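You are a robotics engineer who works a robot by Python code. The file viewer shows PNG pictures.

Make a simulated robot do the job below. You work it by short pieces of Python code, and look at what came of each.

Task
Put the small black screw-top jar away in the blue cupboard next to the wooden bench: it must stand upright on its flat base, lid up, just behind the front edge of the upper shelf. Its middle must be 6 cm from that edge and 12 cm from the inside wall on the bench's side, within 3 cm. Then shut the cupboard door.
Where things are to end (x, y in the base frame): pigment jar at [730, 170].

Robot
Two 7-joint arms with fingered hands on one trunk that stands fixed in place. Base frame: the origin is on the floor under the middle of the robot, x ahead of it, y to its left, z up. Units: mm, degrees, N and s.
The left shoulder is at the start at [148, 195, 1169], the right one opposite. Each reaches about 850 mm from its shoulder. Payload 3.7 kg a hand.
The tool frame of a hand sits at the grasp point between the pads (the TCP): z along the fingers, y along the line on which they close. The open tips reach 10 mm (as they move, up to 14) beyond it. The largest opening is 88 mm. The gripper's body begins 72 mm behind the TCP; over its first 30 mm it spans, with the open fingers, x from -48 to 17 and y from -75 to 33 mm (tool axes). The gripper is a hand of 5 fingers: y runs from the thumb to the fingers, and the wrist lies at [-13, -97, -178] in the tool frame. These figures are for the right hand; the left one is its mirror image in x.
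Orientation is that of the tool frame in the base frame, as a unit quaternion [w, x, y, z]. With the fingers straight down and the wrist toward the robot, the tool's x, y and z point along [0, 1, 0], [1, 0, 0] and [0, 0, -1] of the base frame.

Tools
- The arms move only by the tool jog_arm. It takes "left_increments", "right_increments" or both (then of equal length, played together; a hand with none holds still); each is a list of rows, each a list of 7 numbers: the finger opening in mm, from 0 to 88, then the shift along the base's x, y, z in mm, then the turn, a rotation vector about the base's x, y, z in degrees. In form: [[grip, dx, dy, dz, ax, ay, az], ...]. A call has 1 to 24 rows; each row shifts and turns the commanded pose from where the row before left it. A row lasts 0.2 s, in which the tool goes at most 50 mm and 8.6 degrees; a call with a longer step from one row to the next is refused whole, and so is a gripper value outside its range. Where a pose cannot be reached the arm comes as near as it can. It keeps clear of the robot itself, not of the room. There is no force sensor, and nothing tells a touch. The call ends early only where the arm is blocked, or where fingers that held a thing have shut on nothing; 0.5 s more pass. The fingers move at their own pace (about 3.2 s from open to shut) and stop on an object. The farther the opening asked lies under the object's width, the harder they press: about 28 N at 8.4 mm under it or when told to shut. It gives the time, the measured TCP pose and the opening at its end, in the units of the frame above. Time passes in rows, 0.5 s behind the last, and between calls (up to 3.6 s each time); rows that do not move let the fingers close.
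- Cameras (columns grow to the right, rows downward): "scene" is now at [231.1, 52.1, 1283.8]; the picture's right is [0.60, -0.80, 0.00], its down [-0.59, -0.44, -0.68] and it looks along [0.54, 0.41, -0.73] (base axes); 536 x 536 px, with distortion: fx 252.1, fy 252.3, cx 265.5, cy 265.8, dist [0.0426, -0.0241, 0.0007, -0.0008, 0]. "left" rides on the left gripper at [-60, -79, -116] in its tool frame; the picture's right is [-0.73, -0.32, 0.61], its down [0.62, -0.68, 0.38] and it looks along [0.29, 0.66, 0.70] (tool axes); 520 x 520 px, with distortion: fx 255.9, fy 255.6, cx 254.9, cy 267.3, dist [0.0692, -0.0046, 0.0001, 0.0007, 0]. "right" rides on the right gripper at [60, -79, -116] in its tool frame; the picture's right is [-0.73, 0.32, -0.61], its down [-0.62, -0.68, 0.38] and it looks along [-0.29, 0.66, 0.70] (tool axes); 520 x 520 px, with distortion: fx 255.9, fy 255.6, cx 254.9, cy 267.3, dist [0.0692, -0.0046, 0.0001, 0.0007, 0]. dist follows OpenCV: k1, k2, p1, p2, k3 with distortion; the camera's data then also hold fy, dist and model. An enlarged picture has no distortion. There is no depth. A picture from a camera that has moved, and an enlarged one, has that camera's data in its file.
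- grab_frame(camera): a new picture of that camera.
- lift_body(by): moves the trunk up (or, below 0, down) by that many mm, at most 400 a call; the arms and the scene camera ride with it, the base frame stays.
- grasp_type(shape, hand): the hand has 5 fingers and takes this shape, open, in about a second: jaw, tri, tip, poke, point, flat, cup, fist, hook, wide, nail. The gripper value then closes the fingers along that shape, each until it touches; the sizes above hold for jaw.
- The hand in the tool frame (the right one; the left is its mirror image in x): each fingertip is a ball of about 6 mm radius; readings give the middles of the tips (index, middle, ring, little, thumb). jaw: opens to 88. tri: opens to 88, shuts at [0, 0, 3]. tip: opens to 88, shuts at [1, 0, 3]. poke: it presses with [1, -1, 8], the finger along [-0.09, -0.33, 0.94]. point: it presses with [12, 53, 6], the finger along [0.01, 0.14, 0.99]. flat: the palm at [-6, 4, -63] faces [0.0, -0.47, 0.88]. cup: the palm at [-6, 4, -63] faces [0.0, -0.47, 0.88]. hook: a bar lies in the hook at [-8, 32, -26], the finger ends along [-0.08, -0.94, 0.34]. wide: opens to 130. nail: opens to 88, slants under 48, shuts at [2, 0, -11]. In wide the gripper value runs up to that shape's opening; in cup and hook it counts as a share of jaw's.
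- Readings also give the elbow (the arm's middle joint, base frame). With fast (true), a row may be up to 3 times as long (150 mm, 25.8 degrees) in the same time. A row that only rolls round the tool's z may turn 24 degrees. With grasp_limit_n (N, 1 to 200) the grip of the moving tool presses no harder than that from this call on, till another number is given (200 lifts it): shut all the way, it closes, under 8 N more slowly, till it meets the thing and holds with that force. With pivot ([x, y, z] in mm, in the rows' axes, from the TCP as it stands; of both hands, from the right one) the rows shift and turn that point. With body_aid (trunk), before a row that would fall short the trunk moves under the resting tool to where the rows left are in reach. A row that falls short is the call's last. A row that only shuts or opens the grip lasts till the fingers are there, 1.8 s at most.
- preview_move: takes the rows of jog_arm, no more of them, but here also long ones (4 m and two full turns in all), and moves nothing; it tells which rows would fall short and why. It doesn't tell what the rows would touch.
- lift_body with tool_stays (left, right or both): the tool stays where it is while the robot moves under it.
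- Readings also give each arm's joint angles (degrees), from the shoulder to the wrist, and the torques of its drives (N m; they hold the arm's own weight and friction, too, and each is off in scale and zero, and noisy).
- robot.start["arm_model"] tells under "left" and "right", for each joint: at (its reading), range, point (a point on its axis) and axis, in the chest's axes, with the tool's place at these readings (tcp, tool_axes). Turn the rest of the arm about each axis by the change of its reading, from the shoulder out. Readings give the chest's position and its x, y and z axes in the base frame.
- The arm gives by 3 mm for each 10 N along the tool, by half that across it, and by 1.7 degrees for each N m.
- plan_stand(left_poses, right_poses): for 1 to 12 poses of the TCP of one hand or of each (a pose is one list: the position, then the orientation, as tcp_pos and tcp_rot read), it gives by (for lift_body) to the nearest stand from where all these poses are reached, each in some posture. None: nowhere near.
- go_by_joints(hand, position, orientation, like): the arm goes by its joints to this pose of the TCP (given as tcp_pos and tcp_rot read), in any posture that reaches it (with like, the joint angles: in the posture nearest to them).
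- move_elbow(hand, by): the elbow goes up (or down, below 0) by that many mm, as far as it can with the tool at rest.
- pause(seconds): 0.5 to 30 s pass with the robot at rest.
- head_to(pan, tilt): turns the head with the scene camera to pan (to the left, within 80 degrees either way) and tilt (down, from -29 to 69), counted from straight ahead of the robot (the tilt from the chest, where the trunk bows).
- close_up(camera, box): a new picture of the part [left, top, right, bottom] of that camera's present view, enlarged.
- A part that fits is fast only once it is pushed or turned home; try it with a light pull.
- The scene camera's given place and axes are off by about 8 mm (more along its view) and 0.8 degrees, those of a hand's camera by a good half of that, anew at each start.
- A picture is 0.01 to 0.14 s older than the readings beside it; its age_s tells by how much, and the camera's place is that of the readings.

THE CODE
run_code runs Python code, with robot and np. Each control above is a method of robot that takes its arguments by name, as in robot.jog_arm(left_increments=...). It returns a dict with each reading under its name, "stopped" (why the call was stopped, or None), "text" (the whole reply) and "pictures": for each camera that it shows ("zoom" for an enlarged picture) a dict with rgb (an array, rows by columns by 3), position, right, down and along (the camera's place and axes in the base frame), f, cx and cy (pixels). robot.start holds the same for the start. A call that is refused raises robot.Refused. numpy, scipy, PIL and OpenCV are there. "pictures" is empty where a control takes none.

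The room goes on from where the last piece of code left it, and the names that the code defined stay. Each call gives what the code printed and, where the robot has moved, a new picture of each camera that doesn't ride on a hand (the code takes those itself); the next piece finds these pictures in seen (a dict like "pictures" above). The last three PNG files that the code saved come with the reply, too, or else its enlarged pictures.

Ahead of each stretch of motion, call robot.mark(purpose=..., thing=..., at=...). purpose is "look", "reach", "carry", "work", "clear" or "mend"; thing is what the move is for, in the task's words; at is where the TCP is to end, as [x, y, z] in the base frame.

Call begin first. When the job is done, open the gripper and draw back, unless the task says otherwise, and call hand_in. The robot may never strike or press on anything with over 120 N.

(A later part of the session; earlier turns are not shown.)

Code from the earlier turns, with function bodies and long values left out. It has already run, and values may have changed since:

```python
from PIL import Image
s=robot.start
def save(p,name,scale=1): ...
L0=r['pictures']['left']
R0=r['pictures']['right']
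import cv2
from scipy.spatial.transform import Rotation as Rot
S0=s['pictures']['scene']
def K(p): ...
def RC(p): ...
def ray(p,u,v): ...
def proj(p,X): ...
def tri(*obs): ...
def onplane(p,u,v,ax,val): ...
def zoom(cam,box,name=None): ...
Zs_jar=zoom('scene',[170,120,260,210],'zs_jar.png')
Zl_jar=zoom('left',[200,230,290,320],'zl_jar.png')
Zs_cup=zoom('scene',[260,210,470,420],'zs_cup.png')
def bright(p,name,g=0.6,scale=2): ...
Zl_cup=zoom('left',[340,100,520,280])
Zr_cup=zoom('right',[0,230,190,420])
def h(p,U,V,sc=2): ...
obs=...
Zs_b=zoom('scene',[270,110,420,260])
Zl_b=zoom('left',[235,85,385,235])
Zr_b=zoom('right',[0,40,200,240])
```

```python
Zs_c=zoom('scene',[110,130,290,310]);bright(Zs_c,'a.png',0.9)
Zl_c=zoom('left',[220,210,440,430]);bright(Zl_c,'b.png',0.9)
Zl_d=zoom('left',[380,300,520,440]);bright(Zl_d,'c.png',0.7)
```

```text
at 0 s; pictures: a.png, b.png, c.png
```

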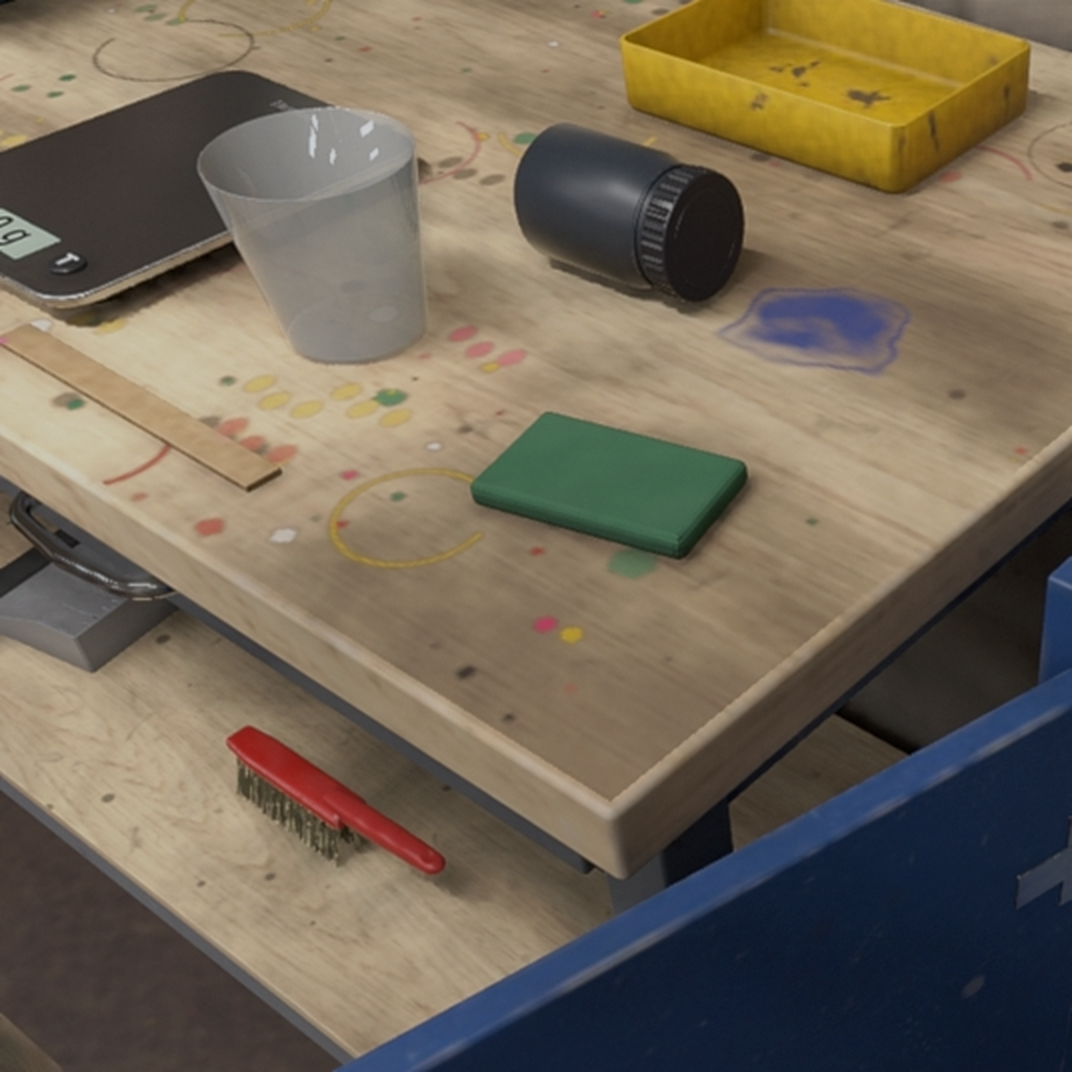

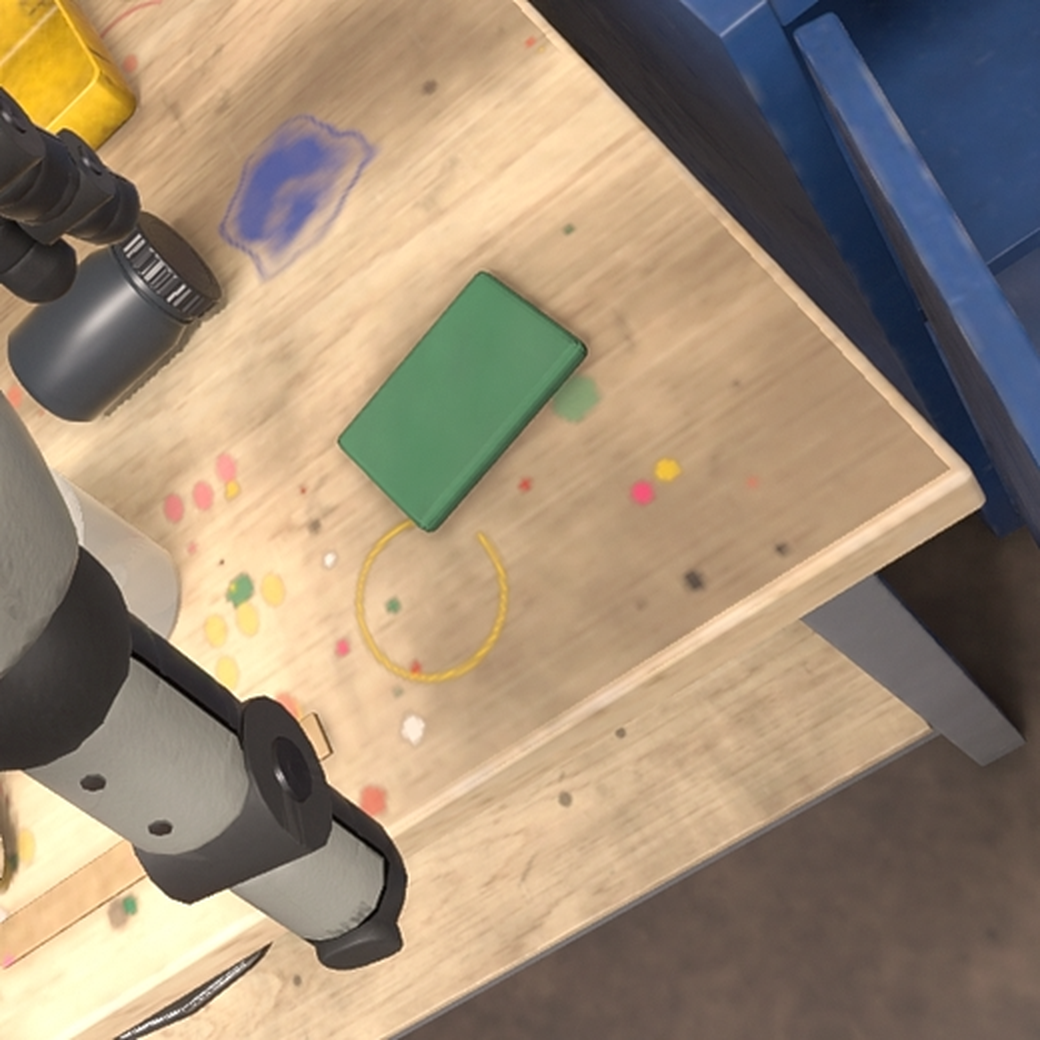

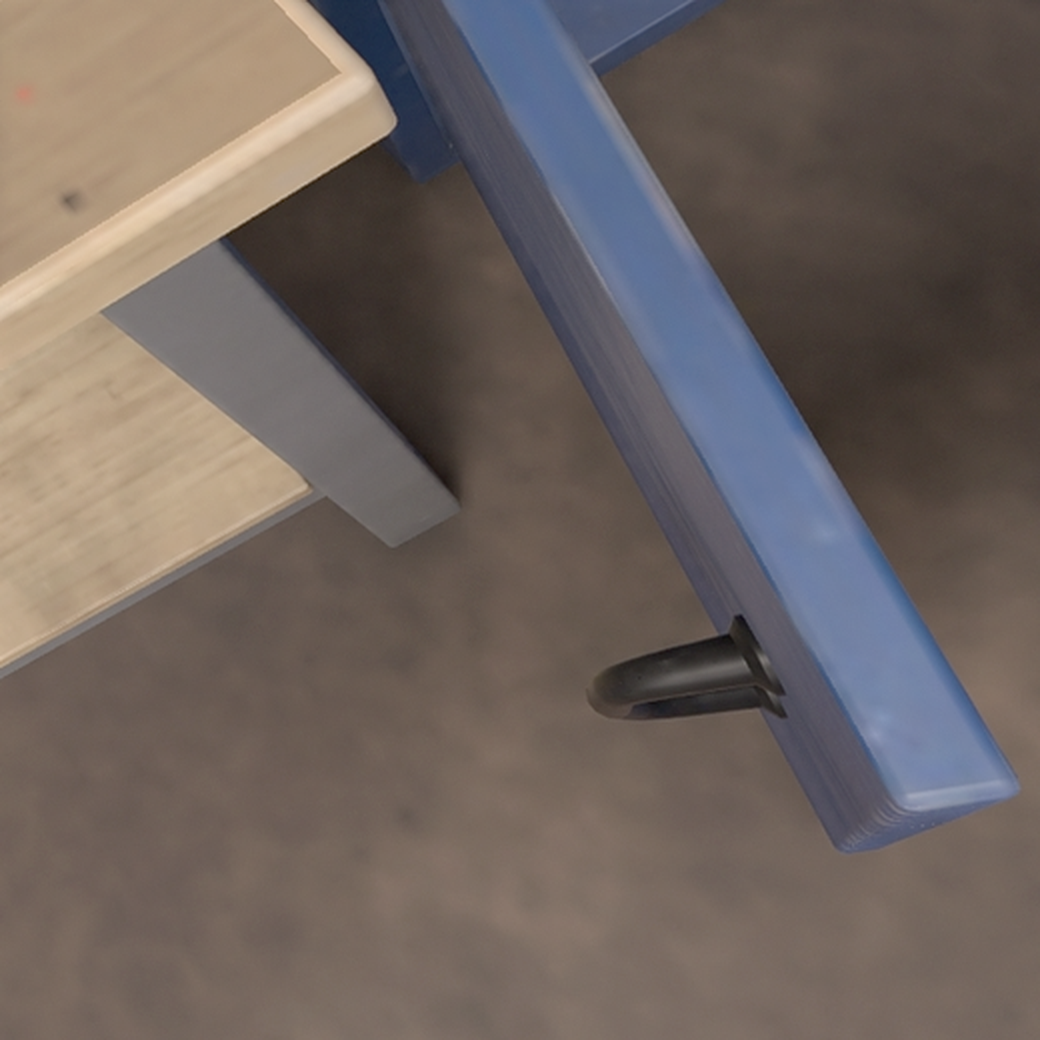

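```python
from scipy.optimize import least_squares
for p,c in [(S0,'scene'),(Zs_jar,'scene'),(Zs_cup,'scene'),(Zs_b,'scene'),(Zs_c,'scene'),(L0,'left'),(Zl_jar,'left'),(Zl_cup,'left'),(Zl_b,'left'),(Zl_c,'left'),(Zl_d,'left'),(R0,'right'),(Zr_cup,'right'),(Zr_b,'right')]: p['cam']=c
B={}
for k in ['pink1','pink2','pink3','red','blk','yellow']: B['T_'+k]=obs[k]
B['T_green']=[h(Zs_b,421,757),h(Zl_b,907,600),h(Zr_b,161,881)]
B['T_w1']=[h(Zs_b,771,487),h(Zl_b,581,264),h(Zr_b,758,595)]
B['T_w2']=[h(Zs_b,806,504),h(Zl_b,621,235),h(Zr_b,785,628)]
B['T_w3']=[h(Zs_b,850,513),h(Zl_b,650,198),h(Zr_b,824,653)]
B['T_y']=[h(Zs_b,507,603),h(Zl_b,678,505),h(Zr_b,380,671)]
B['T_y2']=[h(Zs_b,771,447),h(Zl_b,520,261),h(Zr_b,779,543)]
B['T_r']=[h(Zs_b,491,521),h(Zl_b,537,510),h(Zr_b,409,541)]
B['T_ww']=[h(Zs_b,706,745),h(Zl_b,980,339),h(Zr_b,549,925)]
B['T_r2']=[h(Zs_b,348,734),h(Zl_b,842,665),h(Zr_b,61,825)]
B['B_blk']=[h(Zs_b,249,478),h(Zl_b,377,727),h(Zr_b,68,357)]
B['B_y']=[h(Zs_b,435,345),h(Zl_b,238,543),h(Zr_b,440,247)]
B['B_g']=[h(Zs_b,425,385),h(Zl_b,296,555),h(Zr_b,402,302)]
B['B_r']=[h(Zs_b,384,449),h(Zl_b,382,599),h(Zr_b,302,382)]
B['B_p']=[h(Zs_c,545,625),h(Zl_c,642,492)]
B['B_yy']=[h(Zs_c,571,634),h(Zl_c,667,469)]
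B['B_d']=[h(Zs_c,465,672),h(Zl_c,694,580)]
B['B_w']=[h(Zs_c,284,536),h(Zl_c,413,729)]
B['B_w2']=[h(Zs_c,434,446),h(Zl_c,329,560)]
B['B_rr']=[h(Zs_c,208,527),h(Zl_c,372,800)]
B['B_gg']=[h(Zs_c,76,404),h(Zl_c,130,905)]
B['B_dd']=[h(Zs_c,957,394),h(Zl_c,429,87)]
for k in ['bp1','bp2','bp3']: B['B_'+k]=obs[k]
for k in ['w1','w2','w3','w4','brown']: B['F_'+k]=obs[k]
B['X_lock']=obs['lock'];B['X_tub']=obs['tub_top']
cams=['scene','left','right']
CAL={c:np.zeros(6) for c in cams}
def cor(p,cal=None):
    e=(cal or CAL)[p['cam']]
    R=RC(p); U,_,Vt=np.linalg.svd(R); R=U@Vt
    q=dict(p); q['position']=np.array(p['position'])+R@e[:3]
    R2=R@Rot.from_rotvec(np.radians(e[3:])).as_matrix()
    q['right'],q['down'],q['along']=R2.T
    return q
def bundle(B,planes='TBF'):
    keys=list(B)
    X0=np.array([tri(*B[k])[0] for k in keys])
    loc={k:[(o[0],RC(o[0]).T@ray(*o)[1]) for o in B[k]] for k in keys}
    z0=[np.mean([X0[i,2] for i,k in enumerate(keys) if k[0]==g]) for g in planes]
    def res(x):
        cal={c:x[6*i:6*i+6] for i,c in enumerate(cams)}
        z=x[18:18+len(planes)];X=x[18+len(planes):].reshape(-1,3)
        r=[];cache={}
        for i,k in enumerate(keys):
            for p,d in loc[k]:
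                if id(p) not in cache:
                    q=cor(p,cal);cache[id(p)]=(q['position'],RC(q))
                o,R=cache[id(p)]
                v=R.T@(X[i]-o);v/=np.linalg.norm(v)
                r+=list(np.cross(v,d)/0.0012)
            if k[0] in planes: r.append((X[i,2]-z[planes.index(k[0])])/0.3)
        for c in cams:
            sg=np.array([5,5,7,.5,.5,.5])*(1 if c=='scene' else .55)
            r+=list(cal[c]/sg)
        return np.array(r)
    sol=least_squares(res,np.r_[np.zeros(18),z0,X0.ravel()])
    x=sol.x
    cov=np.linalg.inv(sol.jac.T@sol.jac)
    print('cost',sol.cost,len(sol.fun),'z',x[18:18+len(planes)],np.sqrt(np.diag(cov))[18:24+len(planes)].round(1))
    return {c:x[6*i:6*i+6] for i,c in enumerate(cams)},dict(zip(keys,x[18+len(planes):].reshape(-1,3)))
CAL,XP=bundle(B)
print({c:v.round(2) for c,v in CAL.items()})
def ctri(*o): return tri(*[(cor(a[0]),a[1],a[2]) for a in o])
for k,v in obs.items(): print(k,*ctri(*v))
```

```text
cost 11.711859834143098 329 z [898.72524493 899.34695928  73.17883083] [ 5.3  5.3 18.1  4.3  2.4  5.3  4.3  2.4  5.3]
{'scene': array([-5.09, -2.38,  6.39, -0.39,  0.33, -0.43]), 'left': array([ 3.98,  1.54, -5.26,  0.11,  0.23, -0.26]), 'right': array([ 1.6 , -3.77,  2.92,  0.02, -0.06,  0.46])}
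pink1 [686.5 188.7 898.8] [0.2, 0.2, 0.2]
pink2 [682.1 172.1 898.7] [0.1, 0.1, 0.1]
pink3 [686.7 155.1 898.9] [0.1, 0.1, 0.2]
red [699.3  82.4 898.7] [0.1, 0.1, 0.1]
blk [676.4 121.7 898.8] [0.2, 0.1, 0.2]
green [746.  244.4 898.5] [0.2, 0.1, 0.1]
yellow [679.  -28.1 897.6] [0.1, 0.1]
w1 [668.2 247.8  70.2] [0.2, 0.2]
w2 [736.3 209.9  77. ] [0.4, 0.4]
brown [666.7  55.   69.3] [0.4, 0.4]
top_inner_corner [646.5 280.1 898.2] [0.5, 0.5]
top_outer_corner [646.8 303.1 896.6] [0.3, 0.3]
top_under_corner [646.8 279.7 874. ] [0.2, 0.2]
back_corner [1088.9  301.9  898.4] [0.9, 1.3, 1.6]
bench_back [1087.9  349.8  897.6] [2.2, 2.7, 1.3]
bench_front [447.5 350.2 897.5] [1.0, 1.0]
door_tip_in [311.2 353.9 866.6] [1.9, 1.9]
door_tip_out [311.9 374.  861.7] [1.5, 1.5]
door_hinge_in [638.2 262.3 871.7] [0.3, 0.3]
door_hinge_out [643.1 278.1 872. ] [0.3, 0.3]
rdoor_top [644.4 -68.  873.5] [0.2, 0.2]
rdoor_bot [644.1 -65.9  89.4] [1.2, 1.2]
lock [ 642.7 -107.2  667. ] [0.2, 0.2]
tub_top [752.8  23.6 618.8] [0.7, 0.7]
bp1 [625.8 625.5 899.6] [0.1, 0.1]
bp2 [621.5 609.4 899.2] [0.3, 0.3]
bp3 [626.2 592.6 898.6] [0.0, 0.0]
w3 [806.8  97.8  73.5] [0.8, 0.8]
w4 [794.9 -15.6  75.8] [0.4, 0.4]
at 0 s; pictures: none, as the robot has not moved
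```

```python
def cray(p,u,v): return ray(cor(p),u,v)
def cplane(p,u,v,ax,val): return onplane(cor(p),u,v,ax,val)
def cproj(p,X): return proj(cor(p),X)
def plane_of(a,b):
    o,d1=cray(*a);_,d2=cray(*b);n=np.cross(d1,d2);n/=np.linalg.norm(n);return n,n@o
pl=[plane_of(h(Zs_cup,152,549),h(Zs_cup,638,860)),plane_of(h(Zl_cup,541,950),h(Zl_cup,1039,613)),plane_of(h(Zr_cup,0,458),h(Zr_cup,645,823))]
for y in [280,170,0]:
    A=np.array([[n[0],n[2]] for n,d in pl]);b=np.array([d-n[1]*y for n,d in pl])
    x,rr,_,_=np.linalg.lstsq(A,b,rcond=None);print(y,x,A@x-b)
print('shelf/wall',cplane(*h(Zs_cup,152,549),1,280),cplane(*h(Zs_cup,373,260),1,280),cplane(*h(Zr_cup,0,382),1,280),cplane(*h(Zr_cup,82,318),1,280))
print('floor/wall',cplane(*h(Zs_cup,222,620),1,280),cplane(*h(Zr_cup,0,601),1,280))
Zs_jar2=zoom('scene',[185,135,247,197]);Zs_jar2['cam']='scene';bright(Zs_jar2,'a.png',0.6)
Zl_jar2=zoom('left',[212,244,274,306]);Zl_jar2['cam']='left';bright(Zl_jar2,'b.png',0.6)
```

```text
280 [674.3524198  482.66339247] [ 0.69978049 -1.04229481  0.35578538]
170 [674.40416125 481.7190937 ] [ 0.54270827 -0.80834207  0.27592605]
0 [674.48412531 480.25972287] [ 0.29996028 -0.44677874  0.15250708]
shelf/wall [681.9 280.  470.4] [1017.2  280.   491.2] [700.2 280.  486.7] [741.6 280.  483.9]
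floor/wall [861.3 280.  100.5] [672.9 280.   91.1]
at 0 s; pictures: a.png, b.png
```

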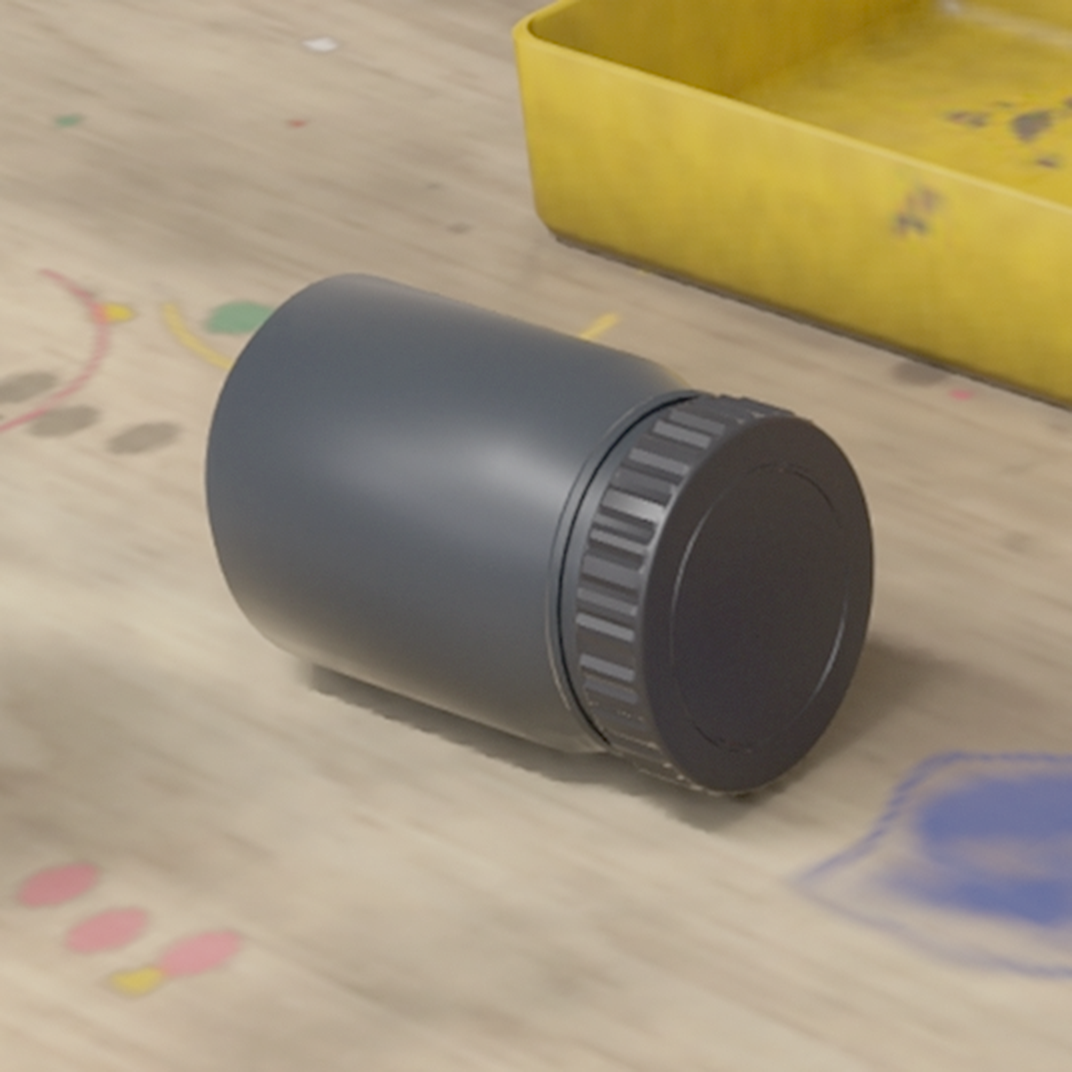

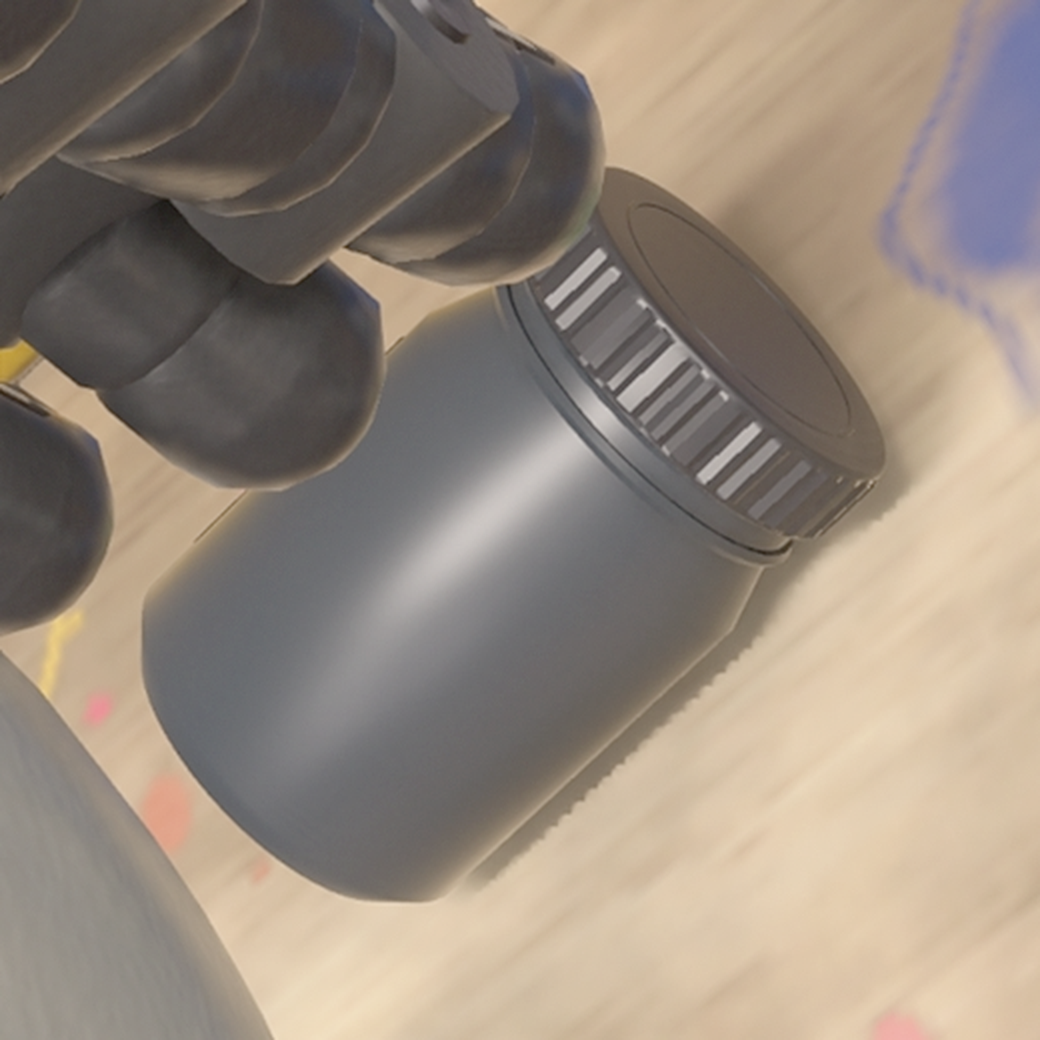

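```python
lid,_=ctri(h(Zs_jar2,761,606),h(Zl_jar2,740,320));print('lid',lid,_)
side=[h(Zs_jar2,400,283),h(Zs_jar2,500,313),h(Zs_jar2,625,352),h(Zs_jar2,300,659),h(Zs_jar2,420,703),h(Zs_jar2,545,747),
      h(Zl_jar2,165,573),h(Zl_jar2,240,500),h(Zl_jar2,420,322),h(Zl_jar2,470,873),h(Zl_jar2,600,754),h(Zl_jar2,725,637)]
base=[h(Zs_jar2,206,480),h(Zs_jar2,225,375),h(Zs_jar2,280,305),h(Zs_jar2,225,580),h(Zl_jar2,150,703),h(Zl_jar2,210,797),h(Zl_jar2,300,872),h(Zl_jar2,370,901)]
rim=[h(Zs_jar2,874,565),h(Zs_jar2,845,455),h(Zs_jar2,835,712),h(Zs_jar2,735,793),h(Zl_jar2,885,450),h(Zl_jar2,790,295),h(Zl_jar2,660,187)]
def res(x):
    c=x[:3];a=np.array([np.cos(x[3]),np.sin(x[3]),0]);R,Lj,Rl=x[4:7]
    r=list((c-lid)*1.0)
    for o in side:
        p,d=cray(*o);n=np.cross(d,a);n/=np.linalg.norm(n);r.append(abs((c-p)@n)-R)
    for o in base:
        p,d=cray(*o);cb=c-a*Lj
        th=np.linspace(0,2*np.pi,3000);u=np.cross(a,[0,0,1])
        P=cb+(R-2)*(np.outer(np.cos(th),u)+np.outer(np.sin(th),[0,0,1]))
        r.append(np.min(np.linalg.norm(np.cross(P-p,d),axis=1)))
    for o in rim:
        p,d=cray(*o);t=(c-p)@a/(d@a);r.append((np.linalg.norm(p+t*d-c)-Rl)*abs(d@a))
    return r
sol=least_squares(res,np.r_[lid,-1.5,33,100,30]);x=sol.x;print(x.round(2),np.degrees(x[3]),np.round(sol.fun,1))
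JA=np.array([np.cos(x[3]),np.sin(x[3]),0]);JR,JL=x[4:6];JLID=x[:3];JC=JLID-JA*JL/2;print(JC)
print('cup base',cplane(*h(Zs_c,358,322),2,900),cplane(*h(Zs_c,426,320),2,900),cplane(*h(Zs_c,290,335),2,900))
for z in [990,1000,1010,1020]: print('cup top',z,cplane(*h(Zs_c,307,152),2,z),cplane(*h(Zs_c,415,135),2,z),cplane(*h(Zs_c,198,165),2,z))
print('tray',cplane(*h(Zs_c,895,193),2,900),cplane(*h(Zs_c,630,108),2,900),cplane(*h(Zs_c,1027,110),2,900))
print('bottle',cplane(*h(Zs_b,240,390),2,900),ctri(h(S0,625,160),h(L0,440,262)))
print('sponge',ctri(h(Zs_c,548,413),h(Zl_c,340,440)),ctri(h(Zs_c,745,463),h(Zl_c,482,272)),ctri(h(Zs_c,680,540),h(Zl_c,584,347)),ctri(h(Zs_c,474,484),h(Zl_c,428,528)))
print('tub rim',[cplane(*h(Zs_cup,*q),2,619) for q in [(518,545),(701,585),(590,490),(630,637)]])
print('handle r',ctri(h(Zs_cup,793,870),h(Zr_cup,738,902)),ctri(h(Zs_cup,706,938),h(Zr_cup,673,911)))
print('door tip',[cplane(*h(Zl_d,*q),2,872) for q in [(1017,787),(901,803)]],[cplane(*h(Zl_cup,*q),2,872) for q in [(352,641),(302,664)]])
```

```text
lid [721.3 553.3 932.2] [0.3, 0.3]
[721.53 552.92 930.83  -1.51  31.77  96.73  29.27] -86.47331888403056 [ 0.2 -0.4 -1.4 -0.4  0.   0.3  0.7  0.6  0.1 -0.3 -0.2  0.4  0.2  0.2
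 -0.1  1.1  0.5  0.9  0.5  0.7  1.2  0.5  0.4  0.   0.3 -0.3 -0.2 -0.1
  0.6 -0. ]
[718.5517928  601.19014998 930.82714762]
cup base [602.1 673.5 900. ] [623.4 649.3 900. ] [574.7 689.4 900. ]
cup top 990 [592.  657.9 990. ] [631.6 634.8 990. ] [555.9 683.8 990. ]
cup top 1000 [ 579.7  637.3 1000. ] [ 617.9  615.  1000. ] [ 544.8  662.3 1000. ]
cup top 1010 [ 567.3  616.8 1010. ] [ 604.1  595.2 1010. ] [ 533.7  640.8 1010. ]
cup top 1020 [ 555.   596.2 1020. ] [ 590.4  575.4 1020. ] [ 522.6  619.4 1020. ]
tray [867.8 552.5 900. ] [857.1 742.1 900. ] [1000.4  556.   900. ]
bottle [939.6 435.  900. ] (array([ 899.6,  418.9, 1129.8]), [0.6, 0.6])
sponge (array([594. , 532.1, 909.6]), [0.2, 0.2]) (array([618.6, 439.8, 909.2]), [0.3, 0.3]) (array([561.2, 424. , 910.5]), [1.3, 1.3]) (array([536.7, 516.1, 910.8]), [1.3, 1.3])
tub rim [array([732.1,  70.1, 619. ]), array([770.9, -24.3, 619. ]), array([795.3,  50.6, 619. ]), array([714. ,  -3.1, 619. ])]
handle r (array([ 642.8, -112.8,  613.5]), [0.1, 0.1]) (array([ 643.3, -112.5,  502.8]), [0.3, 0.3])
door tip [array([307.6, 352.3, 872. ]), array([312. , 367.6, 872. ])] [array([637.7, 262.5, 872. ]), array([642.8, 278.2, 872. ])]
at 0 s; pictures: none, as the robot has not moved
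```

```python
AM=s['arm_model']['left']
def q2R(q): return Rot.from_quat([q[1],q[2],q[3],q[0]]).as_matrix()
def R2q(R):
    q=Rot.from_matrix(R).as_quat();return [float(q[3]),float(q[0]),float(q[1]),float(q[2])]
def rv(v): return Rot.from_rotvec(np.radians(np.array(v,float))).as_matrix()
def chest(st): return np.array(st['chest position']),np.array(st['chest axes']).T
def fk(q,ch,AM=AM):
    R=np.eye(3);t=np.zeros(3);pts=[];axs=[]
    for i in range(7):
        a=np.array(AM['axis'][i]);p=np.array(AM['point'][i])
        pts.append(R@p+t);axs.append(R@a)
        Ri=rv(a*(q[i]-AM['at'][i]));t=t+R@(p-Ri@p);R=R@Ri
    c,C=ch
    return c+C@(R@np.array(AM['tcp'])+t),C@R@np.array(AM['tool_axes']).T,np.array(pts)@C.T+c,np.array(axs)@C.T
P,R,pts,_=fk(s['left_joint angles'],chest(s));print(P,R.round(2),pts.round())
def Rgrasp(phi,roll=0):
    x=-JA;z=np.array([0,0,-1.]);R=np.c_[x,np.cross(z,x),z]
    return R@rv([roll,0,0])@rv([0,phi,0])
def Rplace(phi,yaw):
    x=np.array([0,0,-1.]);z=np.array([np.cos(np.radians(yaw)),np.sin(np.radians(yaw)),0]);R=np.c_[x,np.cross(z,x),z]
    return R@rv([0,phi,0])
for phi in [0,20,35]:
  print('g',phi,Rgrasp(phi)[:,2].round(2),robot.plan_stand(left_poses=[list(map(float,JC))+R2q(Rgrasp(phi))])['text'])
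  for yaw in [0,-20,-35]:
    r=robot.plan_stand(left_poses=[[732,163,532]+R2q(Rplace(phi,yaw))]);print(phi,yaw,r['text'])
def delta(P0,R0,P1,R1,g): return [float(g)]+list(map(float,np.array(P1)-P0))+list(map(float,np.degrees(Rot.from_matrix(R1@R0.T).as_rotvec())))
r=robot.preview_move(left_increments=[delta(np.array(s['left_tcp_pos']),q2R(s['left_tcp_rot']),JC,Rgrasp(20),88)]);print(r)
```

```text
[ 395.66036612  448.18238614 1241.8025616 ] [[ 0.  1.  0.]
 [ 1. -0. -0.]
 [-0.  0. -1.]] [[ 148.  125. 1169.]
 [ 148.  195. 1169.]
 [ 148.  294. 1155.]
 [ 163.  528. 1151.]
 [ 210.  526. 1242.]
 [ 299.  461. 1419.]
 [ 332.  461. 1376.]]
g 0 [ 0.  0. -1.] by: -100.0
0 0 by: None
0 -20 by: None
0 -35 by: None
g 20 [-0.02  0.34 -0.94] by: -100.0
20 0 by: -100.0
20 -20 by: -100.0
20 -35 by: -100.0
g 35 [-0.04  0.57 -0.82] by: -100.0
35 0 by: -100.0
35 -20 by: -100.0
35 -35 by: -100.0
{'stopped': None, 'text': 'every row is in reach\nleft fingertips at the last pose, as now bent (base frame): [[767.0, 599.0, 927.0], [767.0, 612.0, 931.0], [767.0, 624.0, 939.0], [764.0, 631.0, 958.0], [668.0, 597.0, 930.0]]', 'every row is in reach': '', 'left fingertips at the last pose, as now bent (base frame)': [[767.0, 599.0, 927.0], [767.0, 612.0, 931.0], [767.0, 624.0, 939.0], [764.0, 631.0, 958.0], [668.0, 597.0, 930.0]], 'pictures': {}}
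at 0 s; pictures: scene
```

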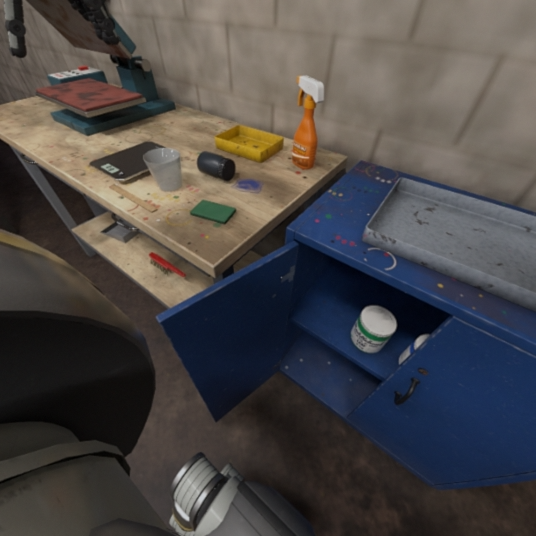

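```python
RNG=np.array(AM['range'])
def ik(P,R,ch,q0,w=0.02,elbow=None,AM=AM):
    q0=np.clip(np.array(q0,float),RNG[:,0]+.01,RNG[:,1]-.01)
    def f(q):
        p,r,pts,_=fk(q,ch,AM)
        e=np.r_[p-P,4*np.degrees(Rot.from_matrix(r@R.T).as_rotvec()),w*(q-q0)]
        if elbow is not None: e=np.r_[e,0.05*(pts[3][elbow[0]]-elbow[1])]
        return e
    so=least_squares(f,q0,bounds=(RNG[:,0],RNG[:,1]))
    return so.x,np.linalg.norm(so.fun[:6]),fk(so.x,ch,AM)[2]
def interp(P0,R0,P1,R1,n):
    w=Rot.from_matrix(R1@R0.T).as_rotvec()
    return [(np.array(P0)+(np.array(P1)-P0)*t,Rot.from_rotvec(w*t).as_matrix()@R0) for t in np.linspace(0,1,n+1)[1:]]
ch0=chest(s)
PL0=np.array(s['left_tcp_pos']);RL0=q2R(s['left_tcp_rot'])
for phi in [20,35]:
  for roll in [0,20,-20]:
    q=np.array(s['left_joint angles'])
    for P,R in interp(PL0,RL0,JC,Rgrasp(phi,roll),10): q,e,pts=ik(P,R,ch0,q)
    print(phi,roll,Rgrasp(phi,roll)[:,2].round(2),q.round(),round(e,1),pts[3].round(),pts[5].round())
for dz in [-100,-190]:
 ch=(ch0[0]+[0,0,dz],ch0[1])
 for phi in [0,20,35]:
  for yaw in [0,-20,-35]:
    for ey in [200,280]:
      q,e,pts=ik(np.array([732,163,532]),Rplace(phi,yaw),ch,[50,10,0,50,90,0,0],w=0.002,elbow=(1,ey))
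      print(dz,phi,yaw,q.round(),round(e,1),pts[3].round(),pts[5].round())
```

```text
20 0 [-0.02  0.34 -0.94] [-54. 124.  39.  55.  99. -29.   0.] 0.0 [ 347.  461. 1205.] [ 625.  546. 1102.]
20 20 [-0.34  0.32 -0.88] [-66. 146.   7.  17. 164. -53. -35.] 5.6 [ 425.  381. 1162.] [ 683.  546. 1125.]
20 -20 [ 0.3   0.36 -0.88] [-54. 113.  43.  70.  34. -16.  62.] 0.0 [ 298.  493. 1190.] [ 572.  543. 1059.]
35 0 [-0.04  0.57 -0.82] [-51. 126.  33.  63.  65. -32.  29.] 0.0 [ 353.  454. 1216.] [ 628.  504. 1084.]
35 20 [-0.31  0.56 -0.77] [-62. 136.  44.  38.  97. -49. -13.] 0.0 [ 403.  410. 1185.] [ 686.  507. 1108.]
35 -20 [ 0.24  0.59 -0.77] [-53. 117.  37.  75.  15. -32.  77.] 0.0 [ 316.  482. 1198.] [ 581.  501. 1041.]
-100 0 0 [ 52.  -7. -32.  11.  81.  61.  50.] 41.1 [346. 136. 806.] [530.  81. 564.]
-100 0 0 [ 52.  -7. -43.  11.  93.  62.  50.] 41.1 [346. 137. 806.] [530.  81. 564.]
-100 0 -20 [ 50.  -3. -22.  11.  49.  51.  66.] 24.2 [341. 165. 798.] [520. 137. 548.]
-100 0 -20 [ 51.  -2. -41.  11.  69.  52.  65.] 24.3 [340. 166. 797.] [520. 137. 548.]
-100 0 -35 [ 51.   3. -43.  11.  50.  48.  81.] 21.6 [341. 190. 796.] [520. 185. 545.]
-100 0 -35 [ 52.   4. -61.  11.  69.  49.  80.] 21.6 [341. 192. 796.] [520. 185. 545.]
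-100 20 0 [ 59.  -5. -80.  12. 143.  60.  31.] 7.6 [360. 134. 818.] [556.  70. 589.]
-100 20 0 [ 59.  -5. -89.  14. 153.  61.  32.] 7.7 [361. 139. 818.] [556.  70. 589.]
-100 20 -20 [ 44.   4. -34.  36.  92.  39.  23.] 0.0 [309. 200. 776.] [538. 131. 581.]
-100 20 -20 [ 58.  11. -90.  36. 138.  54.  32.] 0.3 [355. 231. 809.] [538. 131. 581.]
-100 20 -35 [39.  2. -9. 39. 34. 17. 52.] 0.0 [290. 200. 766.] [536. 182. 581.]
-100 20 -35 [ 58.  17. -89.  39. 121.  43.  41.] 0.1 [350. 266. 813.] [536. 182. 581.]
-100 35 0 [ 61.   3. -82.  31. 164.  65.   8.] 0.2 [375. 182. 824.] [579.  66. 624.]
-100 35 0 [ 61.   3. -82.  32. 164.  65.   8.] 0.8 [374. 185. 823.] [579.  67. 624.]
-100 35 -20 [ 40.   3. -24.  49. 118.  36. -21.] 0.0 [293. 200. 768.] [555. 124. 624.]
-100 35 -20 [ 62.  17. -90.  49. 159.  55.   7.] 0.1 [368. 262. 827.] [555. 124. 624.]
-100 35 -35 [ 37.   2.  -9.  52. 124.  14. -47.] 0.0 [276. 200. 760.] [551. 171. 624.]
-100 35 -35 [ 48.  19. -57.  52. 136.  32. -11.] 0.0 [318. 280. 794.] [551. 171. 624.]
-190 0 0 [ 59.   6. -85.  36. 138.  81.  39.] 0.0 [365. 198. 724.] [554.  66. 520.]
-190 0 0 [ 61.   6. -90.  37. 143.  82.  40.] 0.6 [369. 200. 728.] [554.  67. 520.]
-190 0 -20 [ 36.   3. -20.  52.  67.  39.  39.] 0.0 [270. 200. 667.] [532. 133. 519.]
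-190 0 -20 [ 59.  19. -89.  52. 127.  69.  43.] 0.0 [354. 275. 728.] [532. 133. 520.]
-190 0 -35 [33.  1. -5. 54. 17. 23. 77.] 0.0 [258. 200. 663.] [531. 186. 519.]
-190 0 -35 [ 42.  19. -47.  54.  80.  39.  50.] 0.0 [291. 280. 689.] [531. 186. 519.]
-190 20 0 [ 42.   4. -37.  59. 118.  65.  -4.] 0.0 [302. 200. 682.] [561.  66. 581.]
-190 20 0 [ 65.  15. -90.  59. 161.  83.  17.] 0.1 [384. 255. 750.] [561.  66. 581.]
-190 20 -20 [ 32.   2. -16.  69. 111.  33. -20.] 0.0 [248. 200. 660.] [538. 131. 581.]
-190 20 -20 [ 42.  19. -47.  69. 128.  51.  -5.] 0.0 [290. 280. 688.] [538. 131. 581.]
-190 20 -35 [ 30.   1.  -4.  71. 138.  10. -56.] 0.0 [238. 200. 657.] [536. 182. 581.]
-190 20 -35 [ 35.  17. -31.  71. 124.  25. -16.] 0.0 [259. 280. 675.] [536. 182. 581.]
-190 35 0 [ 44.   4. -33.  65. 133.  70. -26.] 0.0 [308. 200. 685.] [579.  66. 624.]
-190 35 0 [ 61.  17. -74.  65. 164.  82.  -6.] 0.1 [373. 263. 741.] [579.  66. 624.]
-190 35 -20 [ 34.   2. -16.  75. 135.  44. -52.] 0.0 [259. 200. 663.] [555. 124. 624.]
-190 35 -20 [ 43.  18. -44.  75. 147.  57. -32.] 0.0 [298. 280. 692.] [555. 124. 624.]
-190 35 -35 [ 31.   1.  -6.  77. 158.  29. -85.] 0.0 [246. 200. 659.] [551. 171. 624.]
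-190 35 -35 [ 36.  17. -30.  77. 154.  37. -54.] 0.0 [268. 280. 678.] [551. 171. 624.]
at 0 s; pictures: none, as the robot has not moved
```

```python
PHI=22
RG=Rgrasp(PHI,0)
PG=JC-JA*3; PG[2]=931
PRE=PG+np.array([0,-15,95])
qs=np.array(s['left_joint angles'])
for ez in [1000,1040,1080,1120]:
    q,e,pts=ik(PRE,RG,ch0,[80,45,-40,60,90,-60,0],w=0.002,elbow=(2,ez))
    print(ez,q.round(),round(e,1),pts[3].round(),pts[5].round())
    if ez==1080: qpre=q
for t in np.linspace(0,1,6):
    P,R,pts,_=fk(qs+(qpre-qs)*t,ch0);print(P.round(),R[:,2].round(2),pts[3].round())
rows=[delta(PL0,RL0,PRE,RG,88),delta(PRE,RG,PG,RG,88),delta(PG,RG,PRE,RG,60),delta(PRE,RG,[560,170,1000],Rplace(PHI,-25),60),[60,0,0,-200,0,0,0],[60,0,0,-100,0,0,0],[60,0,0,-140,0,0,0],[60,170,0,-20,0,0,0]]
print(robot.preview_move(left_increments=rows)['text'])
```

```text
1000 [ 78.  31.  17.  61.   3. -82. -38.] 0.2 [ 403.  374. 1047.] [ 625.  528. 1195.]
1040 [ 78.  31.  17.  61.   4. -82. -38.] 0.0 [ 402.  375. 1047.] [ 625.  528. 1196.]
1080 [ 78.  50. -19.  61.  34. -75. -18.] 0.0 [ 351.  445. 1080.] [ 625.  528. 1196.]
1120 [ 88.  59. -46.  61.  50. -68.  -9.] 0.0 [ 332.  470. 1120.] [ 625.  528. 1196.]
[ 396.  448. 1242.] [ 0. -0. -1.] [ 163.  528. 1151.]
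[ 457.  509. 1210.] [ 0.09 -0.1  -0.99] [ 182.  523. 1115.]
[ 523.  558. 1158.] [ 0.12 -0.12 -0.98] [ 214.  512. 1086.]
[ 591.  585. 1097.] [ 0.1  -0.05 -0.99] [ 256.  495. 1069.]
[ 657.  592. 1047.] [ 0.04  0.12 -0.99] [ 304.  472. 1067.]
[ 718.  589. 1026.] [-0.02  0.37 -0.93] [ 351.  445. 1080.]
left hand would fall short: row 4, 5, 6, 7, 8 (row 4: joint 1, 4, 7 at its end (1 is at the shoulder); short by 44.0 mm and 10.0 degrees; the last pose is in reach with the trunk moved by -100.0 mm; with body_aid the robot looks for a place from which the rows are in reach)
left fingertips at the last pose, as now bent (base frame): [[754.0, 211.0, 544.0], [750.0, 214.0, 531.0], [743.0, 218.0, 519.0], [724.0, 224.0, 513.0], [709.0, 123.0, 539.0]]
at 0 s; pictures: scene
```

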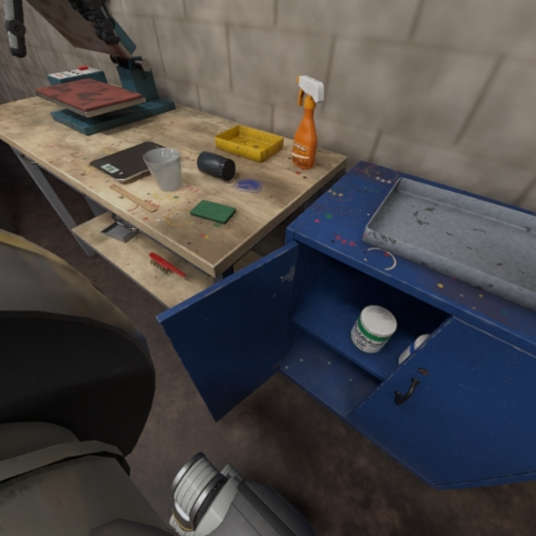

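```python
PRE=PG+np.array([0,-20,100])
qpre,e,pts=ik(PRE,RG,ch0,[80,50,-25,60,35,-75,-15],w=0.002,elbow=(2,1095));print(qpre.round(),pts[3].round())
fl=lambda v:[round(float(a),4) for a in v]
robot.mark(purpose='reach',thing='black screw-top jar',at=fl(PG))
st=robot.go_by_joints(hand='left',position=fl(PRE),orientation=R2q(RG),like=fl(qpre))
print(st['text'])
def grab(c):
    p=robot.grab_frame(camera=c)['pictures'][c];p['cam']=c;return p
def zoom(cam,box):
    z=robot.close_up(camera=cam,box=[int(b) for b in box])['pictures']['zoom'];z['cam']=cam;return z
def jarlines(c,a):
    a=np.array(a)/np.linalg.norm(a);u=np.cross(a,[0.3,0.5,0.8]);u/=np.linalg.norm(u);v=np.cross(a,u);th=np.linspace(0,2*np.pi,60)
    return [c+a*t+r*(np.outer(np.cos(th),u)+np.outer(np.sin(th),v)) for t,r in [(-JL/2,JR-1.5),(18,JR),(JL/2,29.3)]]
def overlay(p,lines,name,g=0.7,sc=2):
    a=((np.asarray(p['rgb'])/255.)**g*255).astype(np.uint8)
    a=cv2.resize(a,None,fx=sc,fy=sc,interpolation=cv2.INTER_CUBIC)
    for L in lines:
        q=(cproj(p,L)+.5)*sc-.5
        cv2.polylines(a,[np.round(q*16).astype(np.int32)],False,(0,255,0),1,cv2.LINE_AA,4)
    Image.fromarray(a).save(name)
L1=grab('left');overlay(L1,jarlines(JC,JA),'a.png')
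```

```text
[ 81.  54. -29.  62.  40. -74. -13.] [ 343.  456. 1095.]
time_s: 3.1
left_tcp_pos: [717.4, 584.2, 1031.3]
left_tcp_rot: [-0.141, 0.672, 0.715, 0.131]
left_gripper_width: 87.9
left_shape: jaw
left_fingertips: [[-5.4, 48.8, 1.6], [9.5, 49.6, 2.8], [23.4, 49.7, -0.1], [35.7, 47.8, -16.4], [-0.3, -50.3, 1.5]]
left_joint angles: [81.7, 54.2, -29.3, 61.5, 40.7, -73.5, -13.3]
left_joint torques: [17.62, 6.96, 5.84, 3.45, -0.25, 0.88, 0.46]
left_elbow: [342.3, 459.3, 1095.8]
right_tcp_pos: [598.4, -1.0, 1241.4]
right_tcp_rot: [0.0, 0.707, 0.707, 0.0]
right_gripper_width: 88.0
right_shape: jaw
right_fingertips: [[5.7, 49.3, 2.8], [-8.5, 49.7, 3.0], [-23.0, 50.7, -0.1], [-36.0, 47.7, -16.3], [0.1, -50.0, 1.4]]
right_joint angles: [124.9, 19.2, -64.6, 96.7, -108.9, 109.3, -110.3]
right_joint torques: [15.81, 0.26, 6.75, -1.9, -0.25, -0.23, 0.07]
right_elbow: [454.1, -280.0, 1266.1]
trunk travel left (down, up): [-190.0, 225.0]
chest position: [128.9, -0.0, 1175.1]
chest axes: [[0.9444, 0.0, -0.3287], [0.0, 1.0, 0.0], [0.3287, 0.0, 0.9444]]
head pan, tilt: [36.9, 47.1]
at 3 s; pictures: scene, a.png
```

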